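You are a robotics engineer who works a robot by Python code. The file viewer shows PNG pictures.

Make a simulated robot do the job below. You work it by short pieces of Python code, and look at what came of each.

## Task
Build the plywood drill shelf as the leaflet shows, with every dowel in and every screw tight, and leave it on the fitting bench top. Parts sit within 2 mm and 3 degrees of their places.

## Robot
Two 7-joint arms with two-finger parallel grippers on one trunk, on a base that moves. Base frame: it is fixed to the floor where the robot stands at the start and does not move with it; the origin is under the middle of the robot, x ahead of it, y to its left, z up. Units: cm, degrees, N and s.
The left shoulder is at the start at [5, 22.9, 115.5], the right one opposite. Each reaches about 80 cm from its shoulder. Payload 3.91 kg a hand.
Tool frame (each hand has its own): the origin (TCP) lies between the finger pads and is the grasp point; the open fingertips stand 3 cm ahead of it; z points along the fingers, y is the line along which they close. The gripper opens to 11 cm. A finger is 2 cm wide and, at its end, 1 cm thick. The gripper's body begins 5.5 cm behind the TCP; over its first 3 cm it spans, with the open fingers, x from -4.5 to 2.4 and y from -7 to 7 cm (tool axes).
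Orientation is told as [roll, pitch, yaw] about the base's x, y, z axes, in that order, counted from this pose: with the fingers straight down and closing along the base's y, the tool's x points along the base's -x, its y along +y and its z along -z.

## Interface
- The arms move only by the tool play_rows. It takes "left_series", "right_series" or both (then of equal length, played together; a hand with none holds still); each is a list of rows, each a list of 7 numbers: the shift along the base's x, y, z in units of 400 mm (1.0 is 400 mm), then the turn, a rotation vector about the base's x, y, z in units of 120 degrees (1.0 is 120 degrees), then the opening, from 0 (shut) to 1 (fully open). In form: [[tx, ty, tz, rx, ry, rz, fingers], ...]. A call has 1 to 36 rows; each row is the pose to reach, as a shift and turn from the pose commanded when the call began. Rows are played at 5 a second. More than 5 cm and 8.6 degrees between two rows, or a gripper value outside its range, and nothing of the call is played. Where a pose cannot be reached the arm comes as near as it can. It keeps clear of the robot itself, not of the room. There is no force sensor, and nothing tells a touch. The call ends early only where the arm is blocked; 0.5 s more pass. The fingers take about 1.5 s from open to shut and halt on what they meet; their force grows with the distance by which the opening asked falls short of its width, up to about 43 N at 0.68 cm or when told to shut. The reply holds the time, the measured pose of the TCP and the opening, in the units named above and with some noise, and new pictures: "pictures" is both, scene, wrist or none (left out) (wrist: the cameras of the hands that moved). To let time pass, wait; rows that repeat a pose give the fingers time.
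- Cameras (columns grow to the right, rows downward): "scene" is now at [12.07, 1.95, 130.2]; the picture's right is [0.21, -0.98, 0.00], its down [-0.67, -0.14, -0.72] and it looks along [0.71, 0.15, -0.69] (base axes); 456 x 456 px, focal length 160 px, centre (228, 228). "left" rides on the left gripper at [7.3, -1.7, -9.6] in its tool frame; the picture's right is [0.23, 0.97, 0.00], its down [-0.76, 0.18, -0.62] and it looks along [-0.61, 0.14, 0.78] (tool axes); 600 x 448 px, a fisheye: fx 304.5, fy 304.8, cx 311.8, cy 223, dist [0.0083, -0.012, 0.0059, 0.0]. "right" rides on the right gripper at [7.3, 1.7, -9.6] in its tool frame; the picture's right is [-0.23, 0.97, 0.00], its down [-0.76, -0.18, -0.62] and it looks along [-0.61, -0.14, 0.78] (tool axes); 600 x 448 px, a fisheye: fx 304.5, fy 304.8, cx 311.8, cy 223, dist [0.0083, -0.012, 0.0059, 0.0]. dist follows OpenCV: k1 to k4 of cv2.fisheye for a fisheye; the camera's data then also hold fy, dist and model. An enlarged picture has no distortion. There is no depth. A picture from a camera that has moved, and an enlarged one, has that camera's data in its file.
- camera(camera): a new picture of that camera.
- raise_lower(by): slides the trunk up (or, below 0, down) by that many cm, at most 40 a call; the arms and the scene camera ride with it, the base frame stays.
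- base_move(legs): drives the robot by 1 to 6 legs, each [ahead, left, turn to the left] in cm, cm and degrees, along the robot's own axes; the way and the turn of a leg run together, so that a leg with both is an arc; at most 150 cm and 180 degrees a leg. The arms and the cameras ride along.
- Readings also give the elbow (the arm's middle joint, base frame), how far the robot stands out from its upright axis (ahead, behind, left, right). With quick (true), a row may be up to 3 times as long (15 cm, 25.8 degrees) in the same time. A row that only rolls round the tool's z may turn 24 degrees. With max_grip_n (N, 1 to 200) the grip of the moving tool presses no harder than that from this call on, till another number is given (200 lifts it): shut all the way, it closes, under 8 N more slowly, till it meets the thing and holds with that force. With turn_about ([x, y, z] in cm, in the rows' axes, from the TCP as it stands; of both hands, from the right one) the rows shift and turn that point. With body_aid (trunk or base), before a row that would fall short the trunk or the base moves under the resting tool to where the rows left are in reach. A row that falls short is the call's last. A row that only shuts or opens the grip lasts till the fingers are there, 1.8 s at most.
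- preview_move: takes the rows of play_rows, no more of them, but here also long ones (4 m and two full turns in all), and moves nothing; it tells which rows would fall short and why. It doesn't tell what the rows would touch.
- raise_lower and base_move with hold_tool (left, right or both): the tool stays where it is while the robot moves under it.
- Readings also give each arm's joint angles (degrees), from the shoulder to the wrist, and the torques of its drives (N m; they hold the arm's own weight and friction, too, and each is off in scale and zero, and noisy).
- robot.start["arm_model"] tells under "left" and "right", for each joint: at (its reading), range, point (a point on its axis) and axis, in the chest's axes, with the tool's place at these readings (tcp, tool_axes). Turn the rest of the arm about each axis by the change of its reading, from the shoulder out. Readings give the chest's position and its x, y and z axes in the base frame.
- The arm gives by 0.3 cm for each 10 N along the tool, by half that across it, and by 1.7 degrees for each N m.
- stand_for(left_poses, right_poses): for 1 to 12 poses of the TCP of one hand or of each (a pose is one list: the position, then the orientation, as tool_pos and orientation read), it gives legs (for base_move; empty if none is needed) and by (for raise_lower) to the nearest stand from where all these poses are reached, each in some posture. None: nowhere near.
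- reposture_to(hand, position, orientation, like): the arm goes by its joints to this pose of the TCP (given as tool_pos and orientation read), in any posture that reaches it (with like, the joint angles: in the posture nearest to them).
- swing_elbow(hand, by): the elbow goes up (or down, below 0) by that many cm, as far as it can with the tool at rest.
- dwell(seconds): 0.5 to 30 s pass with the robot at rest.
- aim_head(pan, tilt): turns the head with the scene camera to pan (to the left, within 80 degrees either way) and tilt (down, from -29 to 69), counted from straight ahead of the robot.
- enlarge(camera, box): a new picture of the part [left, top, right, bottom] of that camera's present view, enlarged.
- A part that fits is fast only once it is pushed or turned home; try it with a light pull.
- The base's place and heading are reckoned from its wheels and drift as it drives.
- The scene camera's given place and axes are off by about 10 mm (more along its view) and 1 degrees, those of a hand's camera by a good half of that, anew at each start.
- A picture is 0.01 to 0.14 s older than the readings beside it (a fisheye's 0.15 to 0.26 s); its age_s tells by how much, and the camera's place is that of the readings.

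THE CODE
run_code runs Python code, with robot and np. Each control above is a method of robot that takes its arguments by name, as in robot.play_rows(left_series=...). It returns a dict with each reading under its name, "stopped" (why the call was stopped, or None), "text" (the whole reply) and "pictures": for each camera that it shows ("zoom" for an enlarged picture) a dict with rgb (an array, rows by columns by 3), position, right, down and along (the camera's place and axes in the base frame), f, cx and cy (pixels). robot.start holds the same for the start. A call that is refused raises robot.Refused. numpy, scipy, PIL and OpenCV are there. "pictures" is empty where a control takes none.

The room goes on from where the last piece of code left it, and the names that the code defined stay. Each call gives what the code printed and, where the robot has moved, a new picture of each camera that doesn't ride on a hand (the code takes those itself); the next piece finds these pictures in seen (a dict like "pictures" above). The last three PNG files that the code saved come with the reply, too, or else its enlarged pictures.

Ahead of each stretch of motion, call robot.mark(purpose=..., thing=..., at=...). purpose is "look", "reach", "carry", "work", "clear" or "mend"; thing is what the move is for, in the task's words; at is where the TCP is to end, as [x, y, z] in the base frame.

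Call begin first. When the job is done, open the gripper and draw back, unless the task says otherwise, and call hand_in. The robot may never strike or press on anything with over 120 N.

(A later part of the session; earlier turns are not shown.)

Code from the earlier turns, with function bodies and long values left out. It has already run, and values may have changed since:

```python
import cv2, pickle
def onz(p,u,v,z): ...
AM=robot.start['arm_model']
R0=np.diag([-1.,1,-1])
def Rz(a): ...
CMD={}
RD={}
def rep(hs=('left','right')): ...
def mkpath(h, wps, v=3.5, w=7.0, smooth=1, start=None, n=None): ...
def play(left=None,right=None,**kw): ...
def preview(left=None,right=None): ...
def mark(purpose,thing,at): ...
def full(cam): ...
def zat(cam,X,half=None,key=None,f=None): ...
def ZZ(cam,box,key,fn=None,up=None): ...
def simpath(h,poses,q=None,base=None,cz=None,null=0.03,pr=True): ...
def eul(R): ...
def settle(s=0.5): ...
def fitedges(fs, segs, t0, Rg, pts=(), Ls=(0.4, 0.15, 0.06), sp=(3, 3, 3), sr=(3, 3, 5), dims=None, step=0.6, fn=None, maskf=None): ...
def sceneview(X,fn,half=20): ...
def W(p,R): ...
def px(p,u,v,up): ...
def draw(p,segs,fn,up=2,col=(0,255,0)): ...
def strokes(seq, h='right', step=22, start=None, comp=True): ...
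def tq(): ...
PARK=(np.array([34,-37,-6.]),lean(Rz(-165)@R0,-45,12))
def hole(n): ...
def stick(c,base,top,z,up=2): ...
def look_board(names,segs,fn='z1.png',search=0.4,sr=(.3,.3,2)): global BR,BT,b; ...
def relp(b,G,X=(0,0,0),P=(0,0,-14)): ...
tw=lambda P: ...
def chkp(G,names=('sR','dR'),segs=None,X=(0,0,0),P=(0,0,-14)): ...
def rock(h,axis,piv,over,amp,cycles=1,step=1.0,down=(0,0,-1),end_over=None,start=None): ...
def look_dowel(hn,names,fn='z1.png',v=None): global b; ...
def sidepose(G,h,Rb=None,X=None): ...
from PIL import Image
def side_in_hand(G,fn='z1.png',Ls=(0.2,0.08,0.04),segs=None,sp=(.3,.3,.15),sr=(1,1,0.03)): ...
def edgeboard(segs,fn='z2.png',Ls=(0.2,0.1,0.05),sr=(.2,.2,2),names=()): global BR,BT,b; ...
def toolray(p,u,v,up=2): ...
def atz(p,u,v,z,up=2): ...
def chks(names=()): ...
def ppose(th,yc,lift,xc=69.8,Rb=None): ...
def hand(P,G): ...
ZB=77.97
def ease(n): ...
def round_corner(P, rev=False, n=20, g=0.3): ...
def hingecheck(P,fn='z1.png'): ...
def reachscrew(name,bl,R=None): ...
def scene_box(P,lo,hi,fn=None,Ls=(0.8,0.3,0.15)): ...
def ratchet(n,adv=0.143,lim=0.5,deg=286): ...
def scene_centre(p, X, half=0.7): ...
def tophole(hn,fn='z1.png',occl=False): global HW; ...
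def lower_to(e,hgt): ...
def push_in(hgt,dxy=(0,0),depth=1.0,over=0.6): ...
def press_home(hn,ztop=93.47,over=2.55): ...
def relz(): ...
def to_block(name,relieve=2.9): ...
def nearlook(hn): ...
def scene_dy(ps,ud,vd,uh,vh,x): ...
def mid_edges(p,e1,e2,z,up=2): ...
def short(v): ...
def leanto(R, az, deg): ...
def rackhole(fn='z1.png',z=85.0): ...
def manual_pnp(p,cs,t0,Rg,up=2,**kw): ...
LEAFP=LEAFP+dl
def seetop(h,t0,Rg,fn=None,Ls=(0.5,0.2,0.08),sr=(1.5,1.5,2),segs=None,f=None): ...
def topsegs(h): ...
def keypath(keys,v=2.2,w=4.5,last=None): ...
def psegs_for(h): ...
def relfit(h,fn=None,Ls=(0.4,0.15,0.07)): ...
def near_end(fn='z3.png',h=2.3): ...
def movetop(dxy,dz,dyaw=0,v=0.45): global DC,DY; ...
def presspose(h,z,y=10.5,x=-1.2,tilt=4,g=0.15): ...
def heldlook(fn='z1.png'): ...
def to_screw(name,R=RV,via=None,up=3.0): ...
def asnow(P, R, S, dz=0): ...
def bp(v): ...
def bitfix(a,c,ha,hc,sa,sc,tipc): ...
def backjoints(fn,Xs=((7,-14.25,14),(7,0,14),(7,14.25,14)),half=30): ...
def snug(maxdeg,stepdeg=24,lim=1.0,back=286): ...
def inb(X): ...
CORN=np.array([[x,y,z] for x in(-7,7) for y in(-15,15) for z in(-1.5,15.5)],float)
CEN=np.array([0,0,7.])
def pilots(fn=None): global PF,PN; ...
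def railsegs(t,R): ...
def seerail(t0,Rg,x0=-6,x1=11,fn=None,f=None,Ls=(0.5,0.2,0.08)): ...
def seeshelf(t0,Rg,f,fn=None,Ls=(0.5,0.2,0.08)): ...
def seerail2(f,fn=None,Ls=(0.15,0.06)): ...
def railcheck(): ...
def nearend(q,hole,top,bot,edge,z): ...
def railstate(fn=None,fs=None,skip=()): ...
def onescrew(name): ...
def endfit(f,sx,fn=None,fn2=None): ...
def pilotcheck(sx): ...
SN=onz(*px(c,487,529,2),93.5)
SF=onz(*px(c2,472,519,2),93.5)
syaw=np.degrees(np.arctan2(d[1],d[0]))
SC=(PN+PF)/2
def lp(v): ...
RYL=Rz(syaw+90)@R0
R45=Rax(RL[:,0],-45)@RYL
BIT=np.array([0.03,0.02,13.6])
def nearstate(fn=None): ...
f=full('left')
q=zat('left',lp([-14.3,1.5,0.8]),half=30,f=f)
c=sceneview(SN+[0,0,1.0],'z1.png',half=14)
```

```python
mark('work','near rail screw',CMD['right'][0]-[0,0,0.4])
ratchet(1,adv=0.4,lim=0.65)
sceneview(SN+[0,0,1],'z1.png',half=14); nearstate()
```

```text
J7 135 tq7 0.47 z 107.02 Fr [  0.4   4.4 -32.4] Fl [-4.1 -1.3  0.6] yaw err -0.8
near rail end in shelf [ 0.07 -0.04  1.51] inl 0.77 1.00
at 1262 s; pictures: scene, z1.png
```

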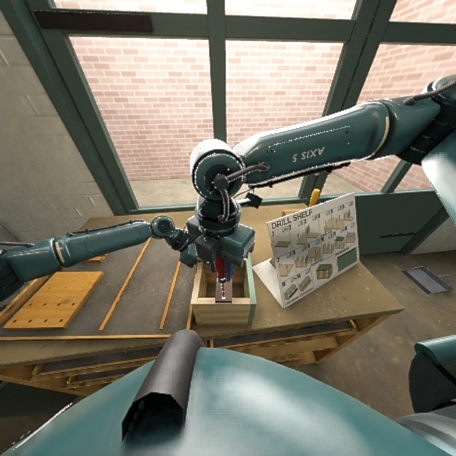

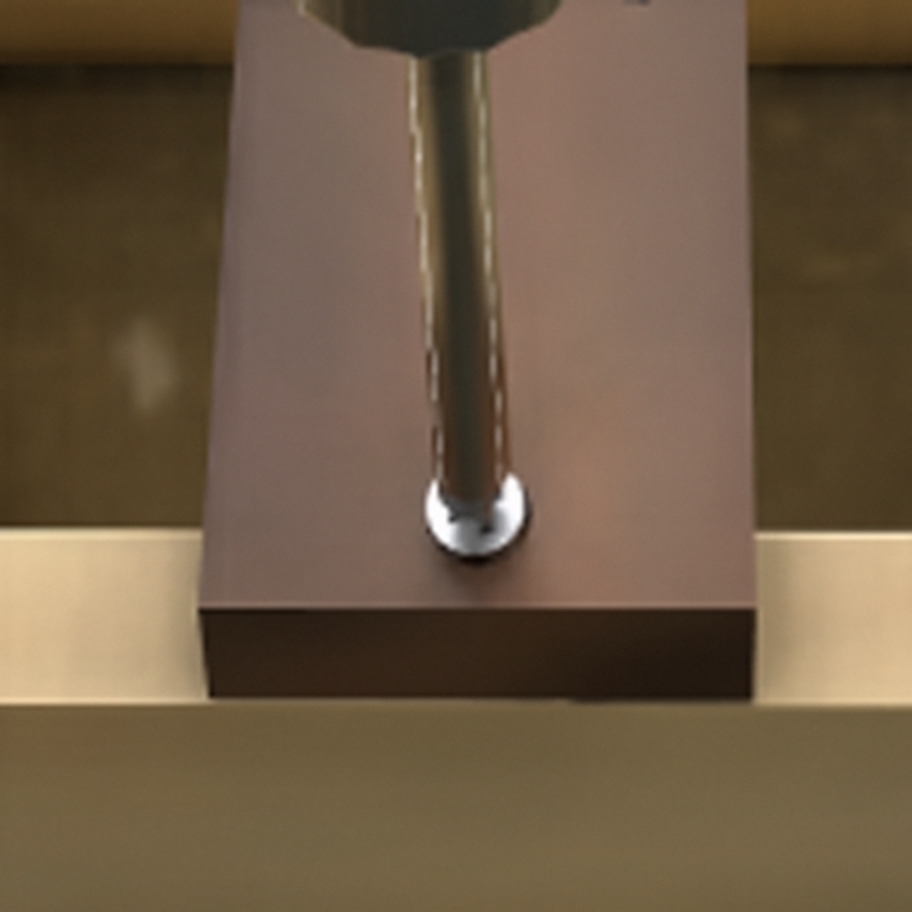

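```python
r=play(right=strokes([(-286,0),(190,0.15)],step=23.9)); tq()
sceneview(SN+[0,0,1],'z1.png',half=14)
```

```text
J7 42 tq7 0.57 z 107.08 Fr [  0.5   2.5 -31.3] Fl [-4.5 -0.9  1.4] yaw err -0.8
at 1266 s; pictures: scene, z1.png
```

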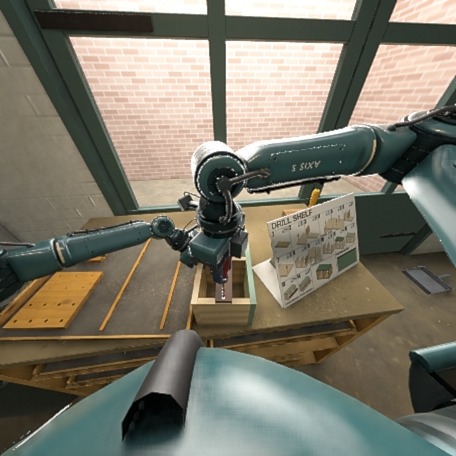

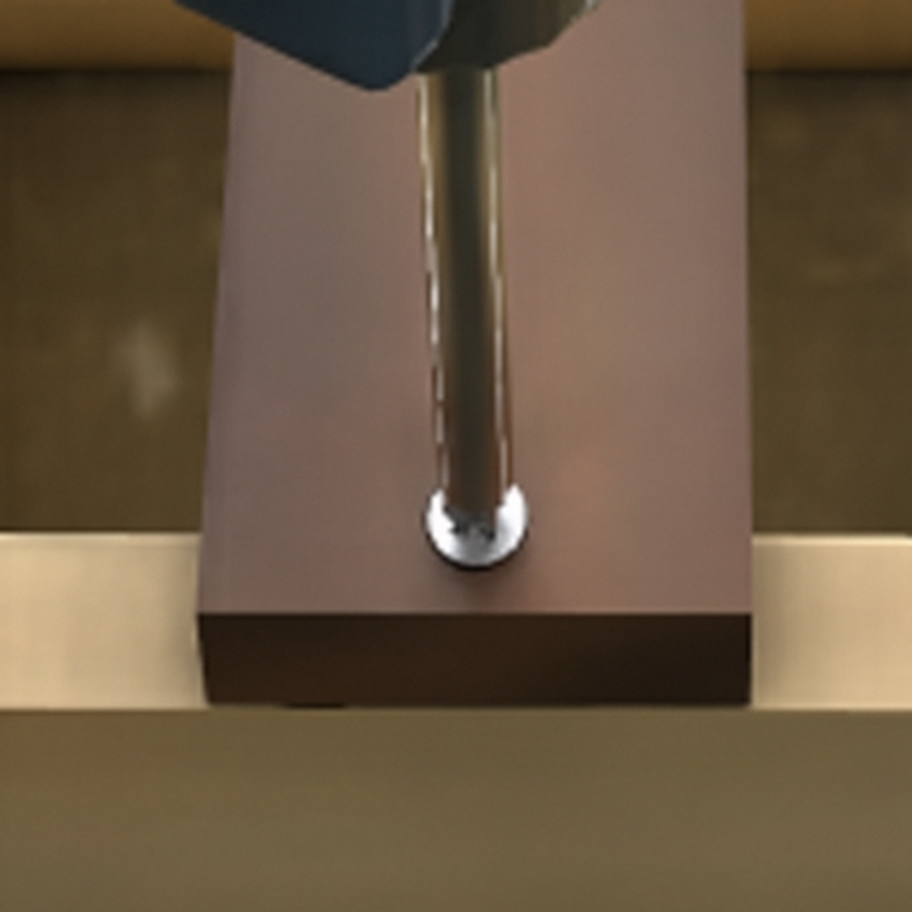

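```python
r=play(right=strokes([(96,0.05)],step=23.9)); tq()
if RD['right_joint torques'][6]<0.75:
    r=play(right=strokes([(-286,0),(96,0.08)],step=23.9)); tq()
sceneview(SN+[0,0,1],'z1.png',half=14)
```

```text
J7 136 tq7 0.58 z 107.03 Fr [  0.9   3.5 -35.3] Fl [-5.3 -0.9  1.6] yaw err -0.7
J7 -51 tq7 0.52 z 107.04 Fr [  0.7   2.4 -32.5] Fl [-4.5 -0.5  1.4] yaw err -0.8
at 1272 s; pictures: scene, z1.png
```

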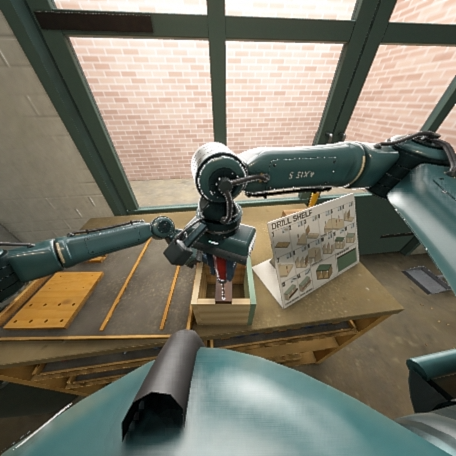

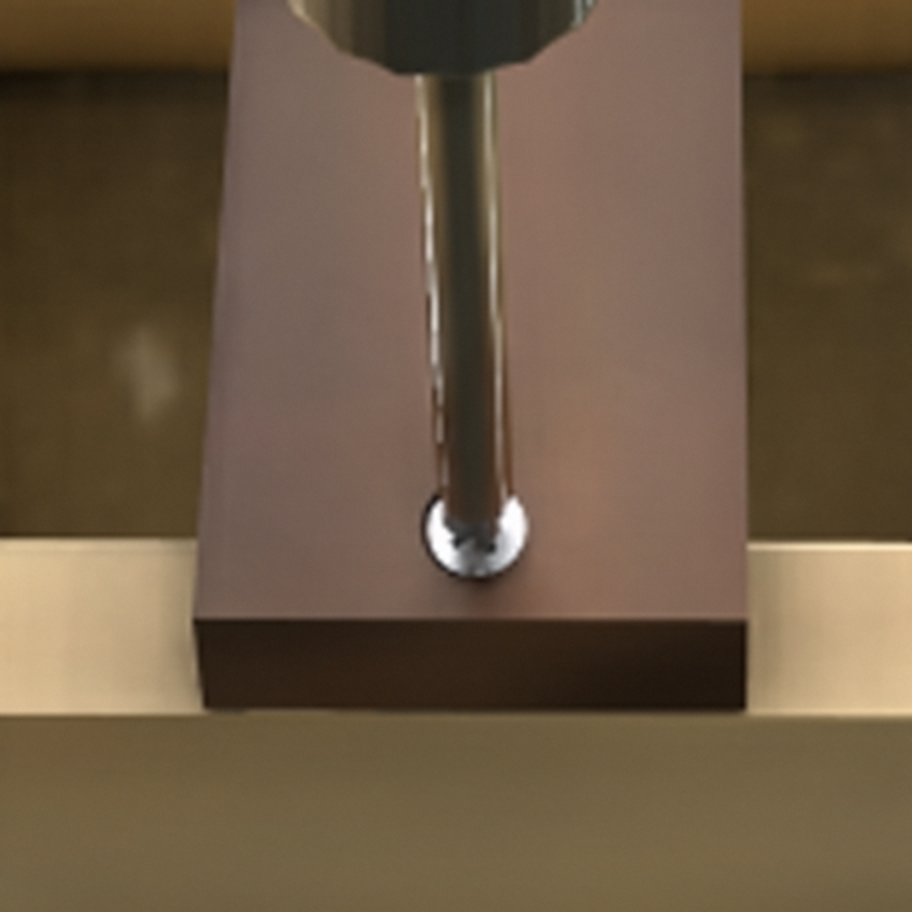

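```python
snug(190,stepdeg=20,lim=0.95,back=150)
sceneview(SN+[0,0,1],'z1.png',half=14)
```

```text
J7 -31 tq7 0.45 z 106.78 Fr [  0.5   3.2 -32.1] Fl [-4.8 -0.8  2.1] yaw err -0.7
J7 -12 tq7 0.62 z 106.84 Fr [  1.    3.1 -31.9] Fl [-4.1 -0.8  0.8] yaw err -1.0
J7 8 tq7 0.58 z 106.76 Fr [  1.    3.4 -35.2] Fl [-4.2 -1.6  1. ] yaw err -0.7
J7 28 tq7 0.64 z 106.88 Fr [  0.7   3.3 -35. ] Fl [-4.7 -1.2  1.6] yaw err -0.9
J7 48 tq7 0.57 z 106.87 Fr [  0.5   2.8 -33. ] Fl [-4.8 -0.7  1.3] yaw err -0.8
J7 68 tq7 0.64 z 106.86 Fr [  0.7   1.8 -34.8] Fl [-4.4 -1.   0.7] yaw err -1.0
J7 87 tq7 0.58 z 106.85 Fr [  0.6   3.  -34.5] Fl [-4.1 -1.2  0.6] yaw err -0.8
J7 107 tq7 0.54 z 106.92 Fr [  0.7   2.6 -31.6] Fl [-4.1 -1.   0.7] yaw err -0.8
J7 126 tq7 0.6 z 106.66 Fr [  0.6   2.8 -31.8] Fl [-4.4 -0.4  1.6] yaw err -0.7
J7 -2 tq7 0.59 z 106.83 Fr [  1.8   1.7 -34.6] Fl [-5.4 -0.1  1.5] yaw err -0.8
at 1280 s; pictures: scene, z1.png
```

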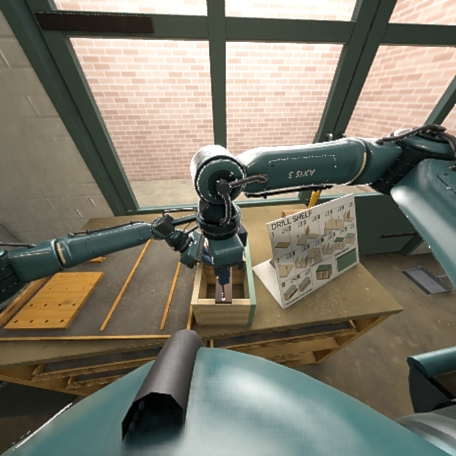

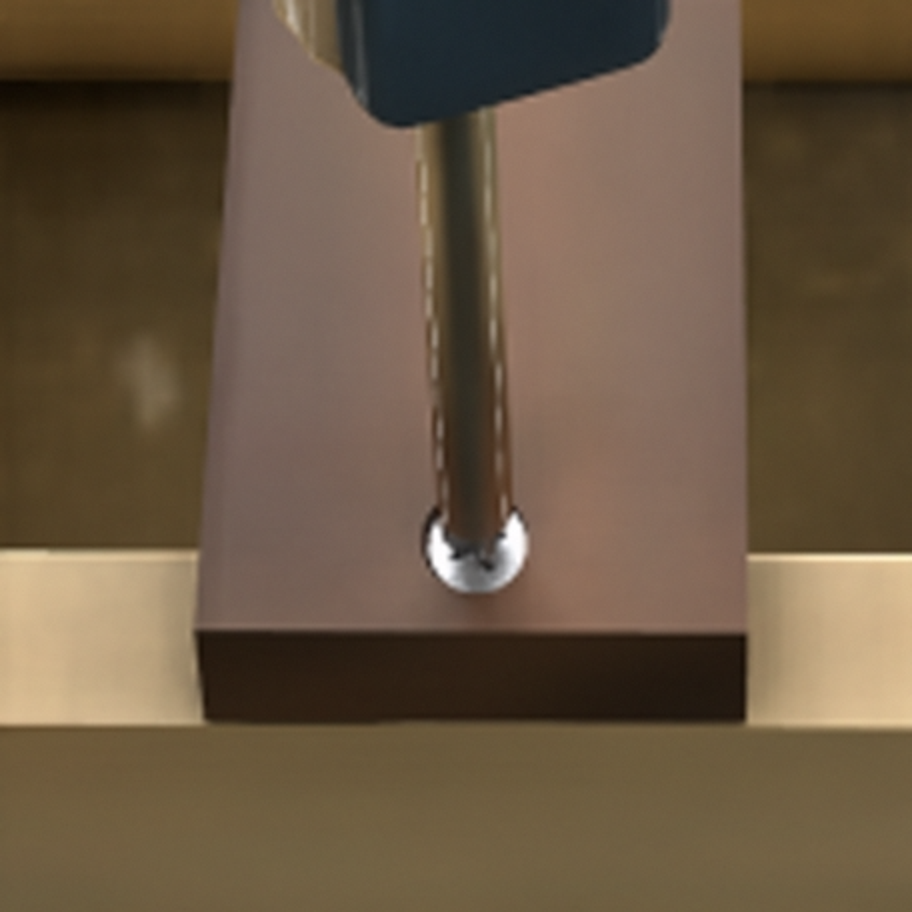

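```python
snug(140,stepdeg=17,lim=0.95,back=150)
sceneview(SN+[0,0,1],'z1.png',half=14)
```

```text
J7 15 tq7 0.62 z 106.82 Fr [  2.2   2.1 -34.7] Fl [-4.1 -0.6  1.4] yaw err -0.9
J7 32 tq7 0.58 z 106.76 Fr [  2.    1.1 -33.5] Fl [-4.6 -1.4  0.9] yaw err -0.7
J7 48 tq7 0.79 z 106.76 Fr [  1.5   0.3 -32.2] Fl [-5.  -0.9  1.6] yaw err -1.4
J7 54 tq7 1.01 z 106.75 Fr [  0.9   1.5 -32.1] Fl [-4.3 -1.   1.1] yaw err -1.5
at 1282 s; pictures: scene, z1.png
```

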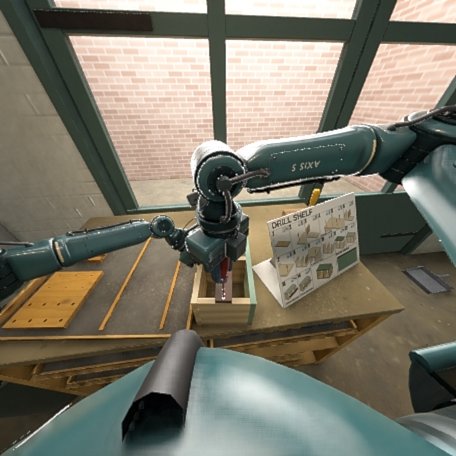

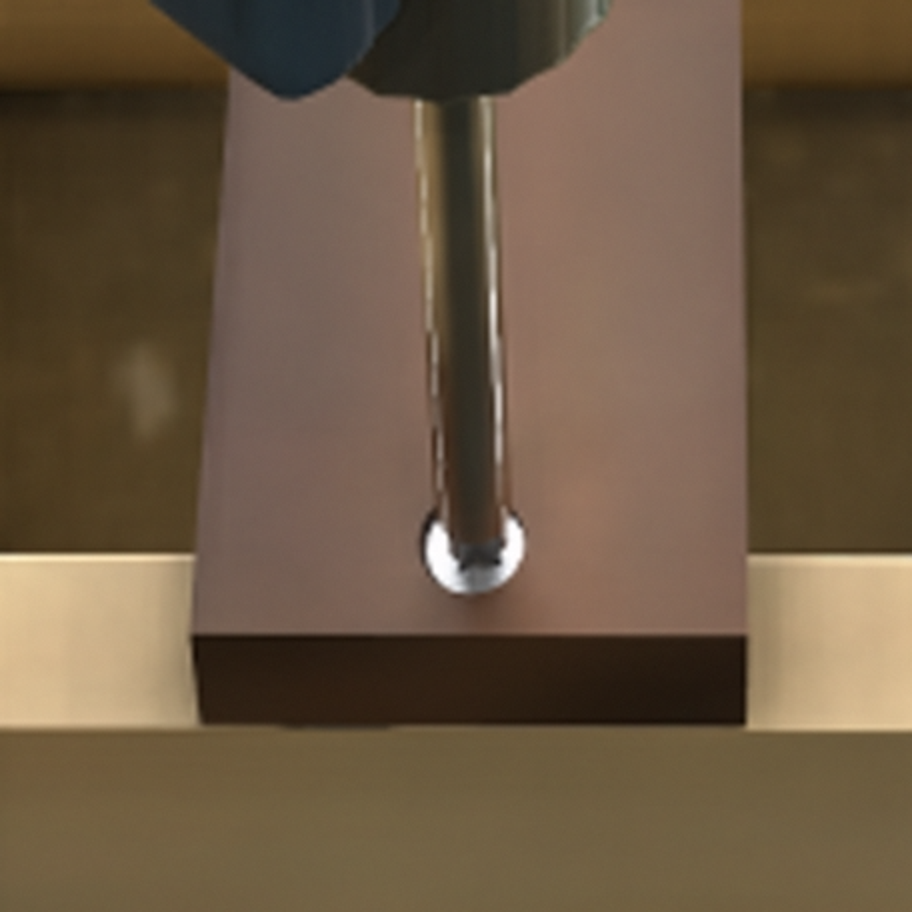

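```python
for k in range(4):
    r=play(right=strokes([(5,0.0)],step=23.9)); tq()
    if r['stopped'] or RD['right_joint torques'][6]>1.27: break
sceneview(SN+[0,0,1],'z1.png',half=14); nearstate()
```

```text
J7 59 tq7 1.12 z 106.75 Fr [  1.1   0.9 -31.7] Fl [-4.1 -0.7  1. ] yaw err -1.7
J7 64 tq7 1.15 z 106.79 Fr [  1.    1.1 -32. ] Fl [-4.4 -0.9  1.1] yaw err -2.1
J7 68 tq7 1.42 z 106.79 Fr [  0.6   1.6 -34. ] Fl [-4.2 -0.5  1.1] yaw err -2.0
near rail end in shelf [0.05 0.01 1.51] inl 0.72 1.00
at 1284 s; pictures: scene, z1.png
```

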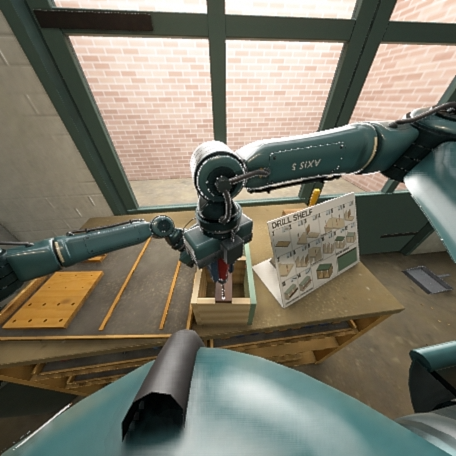

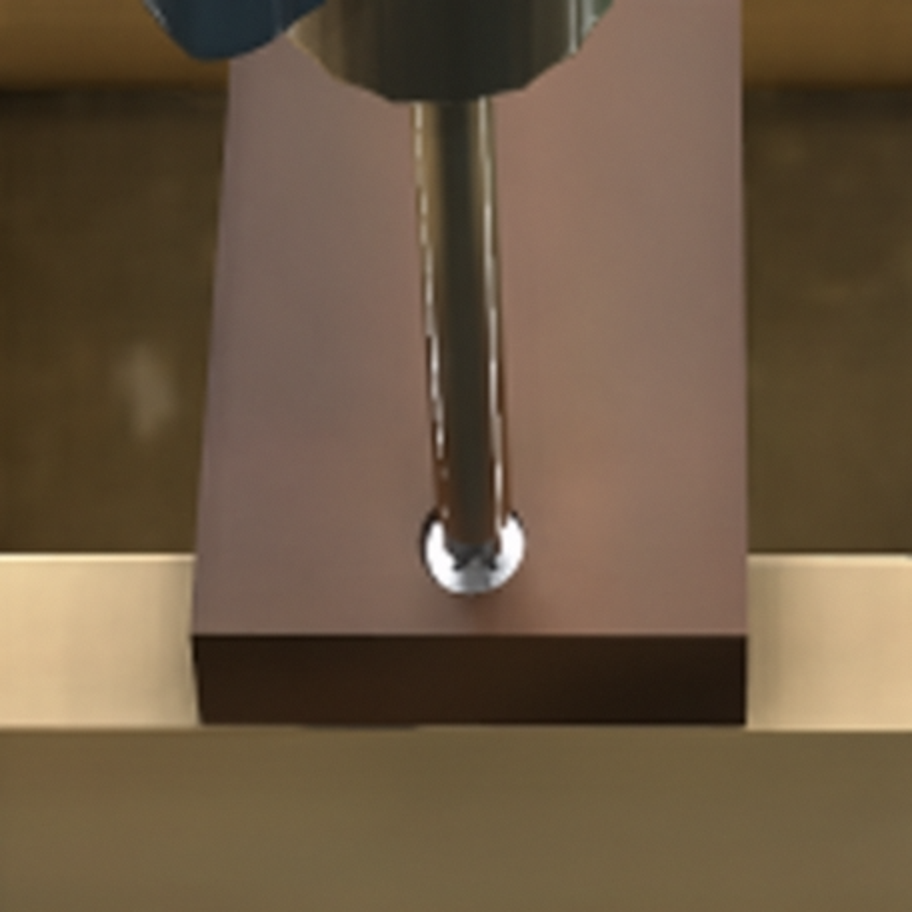

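```python
print(CORN,CEN)
ZZ('scene',[262,190,366,310],'sv','z1.png',2)
rep()
```

```text
[[ -7.  -15.   -1.5]
 [ -7.  -15.   15.5]
 [ -7.   15.   -1.5]
 [ -7.   15.   15.5]
 [  7.  -15.   -1.5]
 [  7.  -15.   15.5]
 [  7.   15.   -1.5]
 [  7.   15.   15.5]] [0. 0. 7.]
t 1284.1 stopped None base [20.24, -13.09, 10.1] chest z 118.88
left [66.93 -6.39 91.66] [0.0, 45.2, 90.9] w 1.47 err [-0.07 -0.19  0.06] [-0.2  -0.   -0.36] 
    q [74.1, 28.0, -92.4, 85.2, 114.4, -48.4, 122.1] elbow [45.73, 28.22, 111.05]
right [ 52.66 -10.76 106.79] [0.5, 0.4, -143.0] w 2.67 err [-0.05  0.    1.37] [-0.17 -0.62  2.04] 
    q [106.8, 23.7, -92.6, 120.0, -75.0, 86.3, 68.5] elbow [58.6, -40.12, 127.24]
at 1284 s; pictures: z1.png
```

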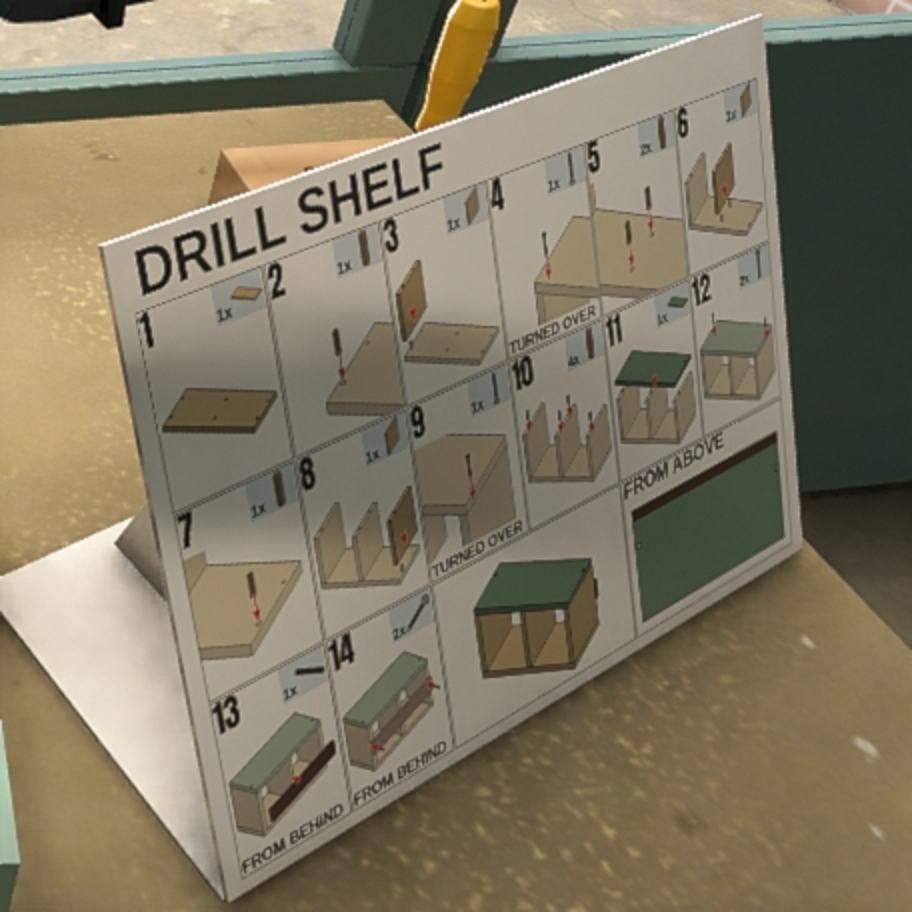

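```python
print(np.round(LEAFP,1)); print(ZB, SC, syaw); print(RYL.round(2)); print(R45.round(2)); print(CMD['left'])
print(W(*PARK)[0], eul(W(*PARK)[1]))
```

```text
[[ 58.3 -30.6  78.1]
 [ 58.8 -31.6  78.1]
 [ 59.3 -32.5  78.1]
 ...
 [ 89.8 -58.8 104.4]
 [ 90.3 -59.7 104.4]
 [ 90.8 -60.7 104.4]]
77.97 [ 66.992 -10.504  91.97 ] 1.2581854679834397
[[ 0.02 -1.    0.  ]
 [-1.   -0.02  0.  ]
 [ 0.    0.   -1.  ]]
[[ 0.02 -1.    0.02]
 [-0.71 -0.02 -0.71]
 [ 0.71 -0.   -0.71]]
[array([67. , -6.2, 91.6]), array([[ 0.016, -1.   ,  0.016],
       [-0.707, -0.022, -0.707],
       [ 0.707, -0.   , -0.707]]), 0]
[ 60.202 -43.554 112.88 ] [169.57   -5.967  25.645]
at 1284 s; pictures: none, as the robot has not moved
```

```python
LP=LEAFP+[-0.75,0.6,0]
Rb=Rz(90+syaw)
def campts(p,R,h='left'):
    s=-1 if h=='left' else 1
    return np.array([p+R@np.array([x,s*1.7+y,z]) for x in(6,10) for y in(-2,2) for z in(-8.3,-12.5)])
def bodypts(p,R):
    P=[[x,y,z] for x in(-4.5,2.4) for y in(-7,-3.5,0,3.5,7) for z in(-5.5,-8.5)]+[[5.3*np.cos(a),5.3*np.sin(a),z] for a in np.arange(8)*np.pi/4 for z in(-14,-19,-24)]
    return p+np.array(P)@R.T
def dmin(P,Q): return np.linalg.norm(P[:,None]-Q[None],axis=2).min()
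for lean in(0,6,10):
    Rg_=leanto(RYL,-90+syaw,lean)
    pg=lp([0,-4.2,-3.5])
    print(lean,Rg_[:,2].round(2),'cam-leaf',dmin(campts(pg,Rg_),LP).round(1),'body',dmin(bodypts(pg,Rg_),LP).round(1),'hover',dmin(campts(pg-8.5*Rg_[:,2],Rg_),LP).round(1), 'body low z',bodypts(pg,Rg_)[:20,2].min().round(2))
# right path
p0,Rc,_=CMD['right']; Rb0=Rc@Rz(-5); pk,Rk=W(*PARK)
PR=mkpath('right',[(p0+[0,0,1.5],Rb0,0,0.8),(p0+[0,0,6],Rb0,0,2.0),(p0+[1,-10,8],None,0),(pk,Rk,0)],v=3.8,smooth=2)
print(len(PR),min(dmin(np.array([p+R@BIT*s for s in(0,0.5,1)]),LP) for p,R,_ in PR),min(dmin(np.vstack([campts(p,R,'right'),bodypts(p,R)]),LP) for p,R,_ in PR))
print(preview(right=PR))
```

```text
0 [ 0.  0. -1.] cam-leaf 0.4 body 4.2 hover 1.1 body low z 93.97
6 [ 0.   -0.1  -0.99] cam-leaf 1.0 body 5.5 hover 1.9 body low z 93.47
10 [ 0.   -0.17 -0.98] cam-leaf 1.6 body 6.4 hover 2.8 body low z 93.11
16 10.922528139435185 15.720062579902907
every row is in reach
at 1284 s; pictures: scene
```

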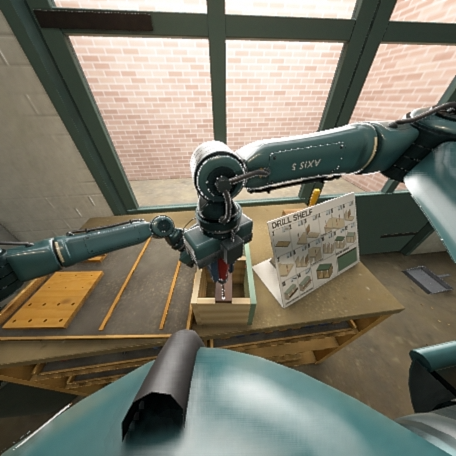

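```python
mark('clear','screwdriver',pk)
r=play(right=PR); rep(('right',))
ZZ('scene',[90,200,250,350],'sv','z1.png',2)
sceneview(SN+[0,0,0],'z2.png',half=12)
sceneview(SF+[0,0,0],'z3.png',half=10)
```

```text
t 1287.7 stopped None base [20.24, -13.09, 10.1] chest z 119.12
right [ 60.24 -43.58 113.02] [10.4, 6.1, -154.4] w 2.67 err [ 0.04 -0.03  0.14] [ 0.08 -0.11 -0.04] 
    q [110.9, 83.3, -85.1, 126.0, -84.9, 108.6, 26.5] elbow [39.74, -63.55, 121.22]
at 1288 s; pictures: scene, z1.png, z2.png, z3.png
```

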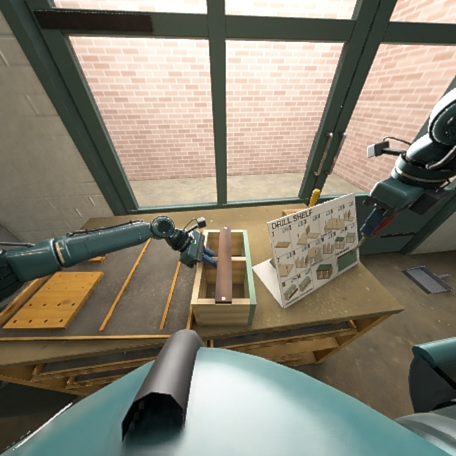

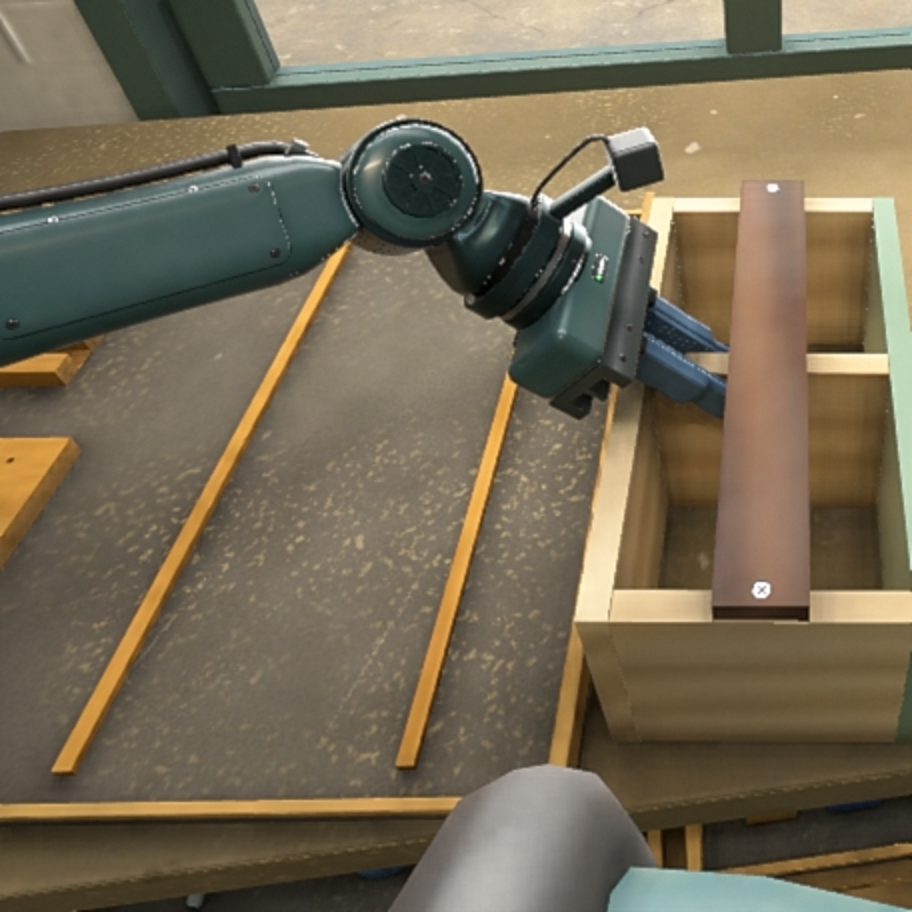

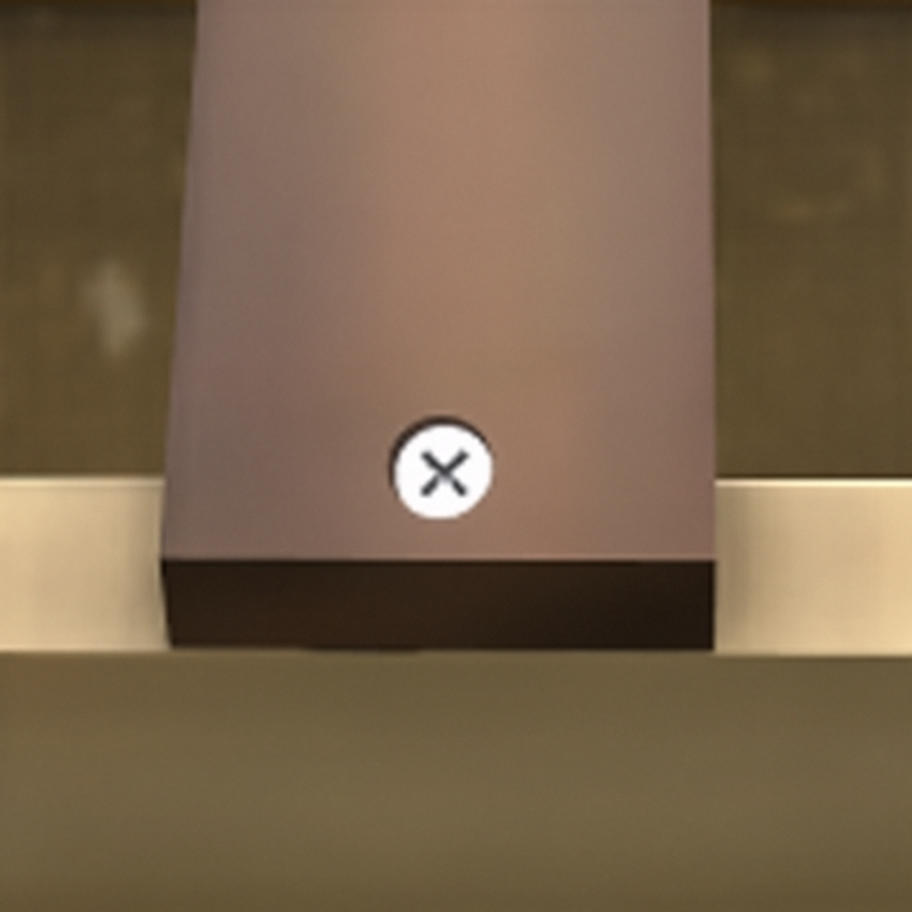

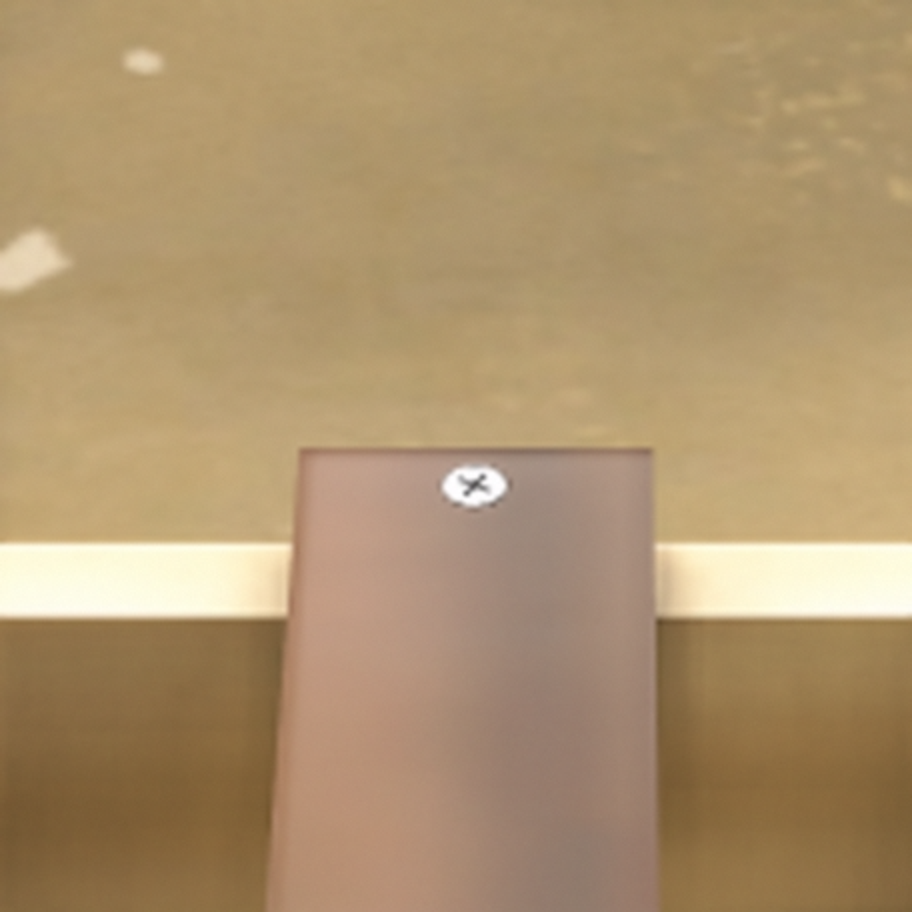

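```python
ts,Rs_=railstate()
fr=full('right'); fl=full('left')
Image.fromarray(np.hstack([fl['rgb'],fr['rgb']])).save('z1.png')
p=ZZ('scene',[245,195,315,315],'sv')
draw(p,[(np.array([70.55,-23.0,104.4]),LP[0])],'z2.png')
```

```text
shelf [ 67.   -10.45  91.95] [-0.029 -0.021  0.966] inl 0.69 [0.019, -0.011, 0.023, -0.029, -0.007, 0.022, -0.012, 0.009, 0.05, -0.05, -0.01, 0.009, 0.01, -0.018]
hole -1 [ 0.23  0.09 -0.  ] r 0.270 res 0.011
hole 1 [-0.24  0.25  0.  ] r 0.445 res 0.015
rail in shelf [ 0.02 -0.    1.55] yaw -0.06 inl 0.99 [-0.001, 0.001, -0.0, -0.0]
at 1288 s; pictures: z1.png, z2.png
```

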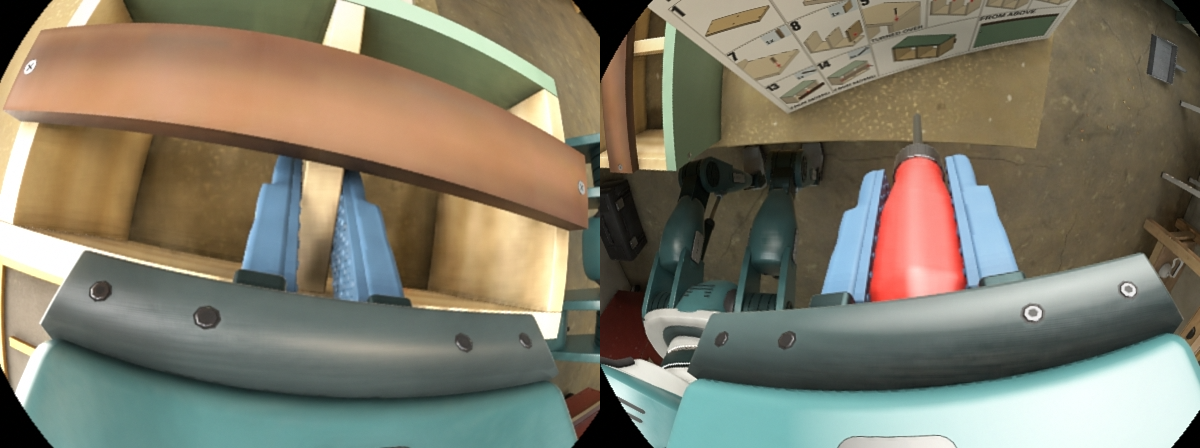

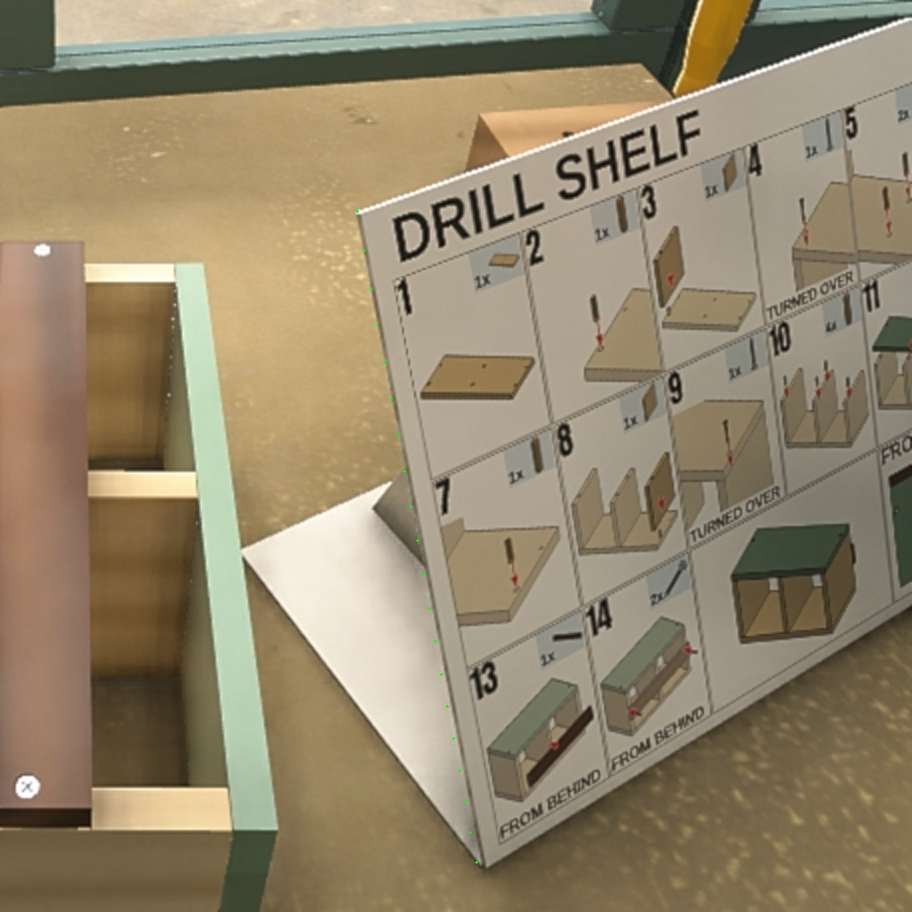

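```python
p=ZZ('scene',[90,200,250,350],'sv')
for z in(79,80,81.5):
    print(z,[onz(*px(p,u,v,2),z).round(1) for u,v in[(407,767),(510,380),(560,762),(648,196)]])
SC=np.array([67.0,-10.45,91.96]); syaw=1.0; RL=Rz(syaw); Rb=Rz(90+syaw); RYL=Rz(syaw+90)@R0
t0,Rp0=ppose(-90,SC[1],0,SC[0],Rb); print(t0.round(2),Rp0.round(2))
cr=np.array([0.23,0.97,0]);cd=np.array([-0.76,0.18,-0.62]);ca=np.array([-0.61,0.14,0.78])
CUBE=np.array([np.array([7.3,-1.7,-9.6])-1.3*ca+1.3*(a*cr+b*cd+c*ca) for a in(-1,0,1) for b in(-1,0,1) for c in(-1,1)])
EDGE=np.linspace([70.55,-23.0,104.4],LP[0],120); TOPE=np.linspace([70.55,-23.0,104.4],LP[-1],120); LL=np.vstack([LP,EDGE,TOPE])
for lean,y0,d in((8,-4.1,3.1),(10,-4.25,2.95),(12,-4.35,2.8),(15,-4.55,2.5)):
    Rg_=leanto(RYL,-90+syaw,lean); pg=lp([0,y0,-d])
    cl=[dmin(pg-s*Rg_[:,2]+CUBE@Rg_.T,LL) for s in np.arange(0,9,0.5)]
    G=(Rp0.T@(pg-t0),Rp0.T@Rg_); pe,Re=hand(ppose(0,-11.3,0,SC[0],Rb),G)
    print(lean,'clear min %.1f at grip %.1f'%(min(cl),cl[0]),'palm z %.2f'%bodypts(pg,Rg_)[:20,2].min(),'end tcp',pe.round(1),'wrist',(pe-19*Re[:,2]).round(1),'body low',bodypts(pe,Re)[:20,2].min().round(1))
```

```text
79 [array([50.1,  8.4, 79. ]), array([75.8,  9.6, 79. ]), array([50.5,  0.3, 79. ]), array([97.5,  2.2, 79. ])]
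80 [array([49.8,  8. , 80. ]), array([75. ,  9.2, 80. ]), array([50.2,  0.1, 80. ]), array([96.3,  2. , 80. ])]
81.5 [array([49.3,  7.4, 81.5]), array([73.9,  8.5, 81.5]), array([49.7, -0.3, 81.5]), array([94.5,  1.6, 81.5])]
[66.88 -3.45 84.97] [[ 0.   -1.    0.02]
 [ 0.   -0.02 -1.  ]
 [ 1.    0.    0.  ]]
8 clear min 0.9 at grip 1.0 palm z 93.68 end tcp [66.9 -7.4 90.6] wrist [66.6 11.4 87.9] body low 84.9
10 clear min 1.1 at grip 1.3 palm z 93.65 end tcp [66.9 -7.3 90.7] wrist [66.6 11.4 87.4] body low 84.8
12 clear min 1.4 at grip 1.5 palm z 93.60 end tcp [66.9 -7.1 90.8] wrist [66.6 11.5 86.9] body low 84.7
15 clear min 1.8 at grip 1.8 palm z 93.61 end tcp [66.9 -6.8 91. ] wrist [66.6 11.5 86.1] body low 84.5
at 1288 s; pictures: 3606_zoom.png
```

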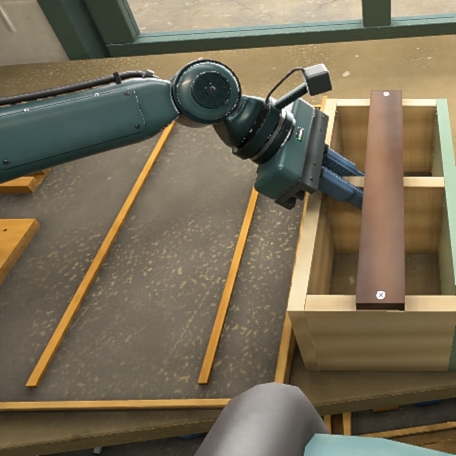

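```python
Rg_=leanto(RYL,-90+syaw,13); pg=lp([0,-4.42,-2.65]); p0,Rc,_=CMD['left']
hov=pg-8.3*Rg_[:,2]
PL=mkpath('left',[(p0,Rc,0.3),(p0-6.0*Rc[:,2],Rc,0.3,2.0),(lp([0,4.5,6.6]),leanto(RYL,-90+syaw,34),0.3,2.5),(hov+[0,0,0.3],Rg_,0.3,2.5),(pg-6.5*Rg_[:,2],Rg_,0.3,1.5)],smooth=1.5)
def inbox(P,lo,hi): # distance of points (L frame) from a box
    d=np.maximum(np.maximum(np.array(lo)-P,P-np.array(hi)),0); return np.linalg.norm(d,axis=1).min()
FING=np.array([[x,y,z] for x in(-1,0,1) for y in(-2,2) for z in np.arange(-5,3.1,0.5)])
for p,R,g in PL:
    F=((p+FING@R.T)-SC)@RL
    print(p.round(1),round(g,2),'rail %.1f base %.1f top %.1f'%(inbox(F,(-15,-2.2,0),(15,2.2,1.5)),inbox(F,(-15,7,-14),(15,8.5,0)),inbox(F,(-15,-8.5,-14),(15,-7,0))),'leaf %.1f'%dmin(p+CUBE@R.T,LL))
G=(Rp0.T@(pg-t0),Rp0.T@Rg_)
def standup(G,yc0,n=20):
    out=[]
    for s in ease(n):
        th=-90+90*s; a=th+90
        lift=np.interp(a,[0,4,25,40,78,90],[0,0.3,0.35,0.7,0.7,0.45]); yc=np.interp(a,[0,30,90],[yc0,-11.3,-11.3])
        P=ppose(th,yc,lift,SC[0],Rb); out.append((P,hand(P,G)))
    return out
SU=standup(G,SC[1])
OUT=np.array([[x,0,z] for x in np.linspace(-7,7,29) for z in(-1.5,15.5)]+[[x,0,z] for x in(-7,7) for z in np.linspace(-1.5,15.5,35)]+[[8.5,0,z] for z in np.linspace(4.8,9.2,9)])
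print([round(float((lambda Q:Q[Q[:,2]<82.2,1].max())(P[0]+OUT@P[1].T)),1) for P,_ in SU])
o=simpath('left',[x[:2] for x in PL]+[(pg,Rg_)]+[h for _,h in SU],pr=False)
for q,e,a,el in o[::3]+o[-1:]: print(q.round(0),round(e,2),round(a,1),el.round(0))
```

```text
[67.  -6.2 91.6] 0.05 rail 0.7 base 0.7 top 8.4 leaf 17.2
[67.  -6.2 91.6] 0.18 rail 0.7 base 0.7 top 8.4 leaf 17.2
[67.  -5.7 92.1] 0.28 rail 0.7 base 0.7 top 8.9 leaf 17.6
[67.  -4.5 93.3] 0.3 rail 0.9 base 0.7 top 10.1 leaf 18.9
[66.9 -3.1 94.7] 0.3 rail 2.3 base 0.7 top 11.6 leaf 20.4
[66.9 -2.8 96.1] 0.3 rail 2.9 base 1.4 top 12.2 leaf 20.5
[66.9 -4.3 97.5] 0.3 rail 2.6 base 3.2 top 11.1 leaf 18.4
[66.9 -6.5 98.3] 0.3 rail 2.0 base 5.0 top 9.6 leaf 15.4
[67.  -8.8 98.2] 0.3 rail 1.6 base 6.5 top 7.6 leaf 11.9
[ 67.  -11.1  97.9] 0.3 rail 1.3 base 8.1 top 5.6 leaf 8.4
[ 67.  -12.8  97.3] 0.3 rail 0.7 base 9.3 top 4.0 leaf 5.7
[ 67.  -13.3  96.2] 0.3 rail 0.2 base 9.5 top 2.9 leaf 4.4
[ 67.1 -13.4  95.6] 0.3 rail 0.2 base 9.5 top 2.6 leaf 4.1
[-2.2, -2.5, -2.9, -3.3, -3.8, -4.5, -5.2, -5.9, -6.3, -7.1, -7.1, -7.4, -7.3, -6.6, -4.8, -2.5, -3.0, -3.5, -3.9, -4.3]
[ 67.  28. -82.  85. 106. -55. 124.] 0.0 0.0 [ 45.  27. 108.]
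[ 58.  28. -66.  86.  97. -66. 126.] 0.0 0.0 [ 43.  27. 105.]
[ 64.  27. -65.  90.  93. -73. 135.] 0.0 0.0 [ 45.  27. 107.]
[ 76.  11. -76.  83.  84. -82. 150.] 0.0 0.0 [ 50.  20. 112.]
[ 75.   4. -79.  78.  80. -85. 152.] 0.0 0.0 [ 51.  16. 112.]
[ 64.   4. -73.  76.  71. -81. 147.] 0.0 0.0 [ 49.  15. 106.]
[ 60.  10. -66.  81.  76. -76. 143.] 0.0 0.0 [ 47.  18. 105.]
[ 55.  15. -60.  85.  86. -69. 134.] 0.0 0.0 [ 45.  21. 102.]
[ 47.  19. -52.  84.  99. -64. 120.] 0.0 0.0 [42. 23. 99.]
[ 37.  16. -41.  78. 109. -67. 103.] 0.0 0.0 [39. 21. 96.]
[ 30.  10. -30.  68. 116. -76.  90.] 0.0 0.0 [37. 17. 94.]
[ 29.   4. -23.  56. 119. -84.  81.] 0.0 0.0 [37. 15. 93.]
[ 29.   4. -23.  56. 119. -84.  81.] 0.0 0.0 [37. 15. 93.]
at 1288 s; pictures: none, as the robot has not moved
```

```python
print(AM['left']['range'])
pg=lp([0,-4.6,-2.65]); hov=pg-8.3*Rg_[:,2]
PL=mkpath('left',[(p0,Rc,0.3),(p0-6.0*Rc[:,2],Rc,0.3,2.0),(lp([0,4.5,6.6]),leanto(RYL,-90+syaw,34),0.3,2.5),(hov+[0,0,0.5],Rg_,0.3,2.5),(pg-7.2*Rg_[:,2],Rg_,0.3,1.0)],smooth=1.5)
G=(Rp0.T@(pg-t0),Rp0.T@Rg_); SU=standup(G,SC[1])
tx=preview(left=PL+[[pg,Rg_,0.3]]+[[h[0],h[1],0] for _,h in SU]); print(tx)
if 'every row' in tx:
    mark('reach','shelf',pg); r=play(left=PL); settle(); rep(('left',))
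    ZZ('scene',[205,185,295,275],'sv','z1.png',2); fl=full('left'); Image.fromarray(fl['rgb']).save('z2.png')
```

```text
[[-66.0, 170.0], [-23.0, 147.0], [-147.0, 147.0], [2.0, 144.0], [-164.0, 164.0], [-115.0, 115.0], [-172.0, 172.0]]
every row is in reach
t 1291.6 stopped None base [20.24, -13.09, 10.1] chest z 119.47
left [ 66.94 -13.6   96.47] [0.3, 13.4, 91.1] w 3.25 err [-0.11 -0.17  0.14] [-0.41  0.28  0.03] 
    q [93.1, 3.9, -102.6, 78.1, 102.1, -66.6, 152.5] elbow [52.0, 16.27, 120.87]
at 1292 s; pictures: scene, z1.png, z2.png
```

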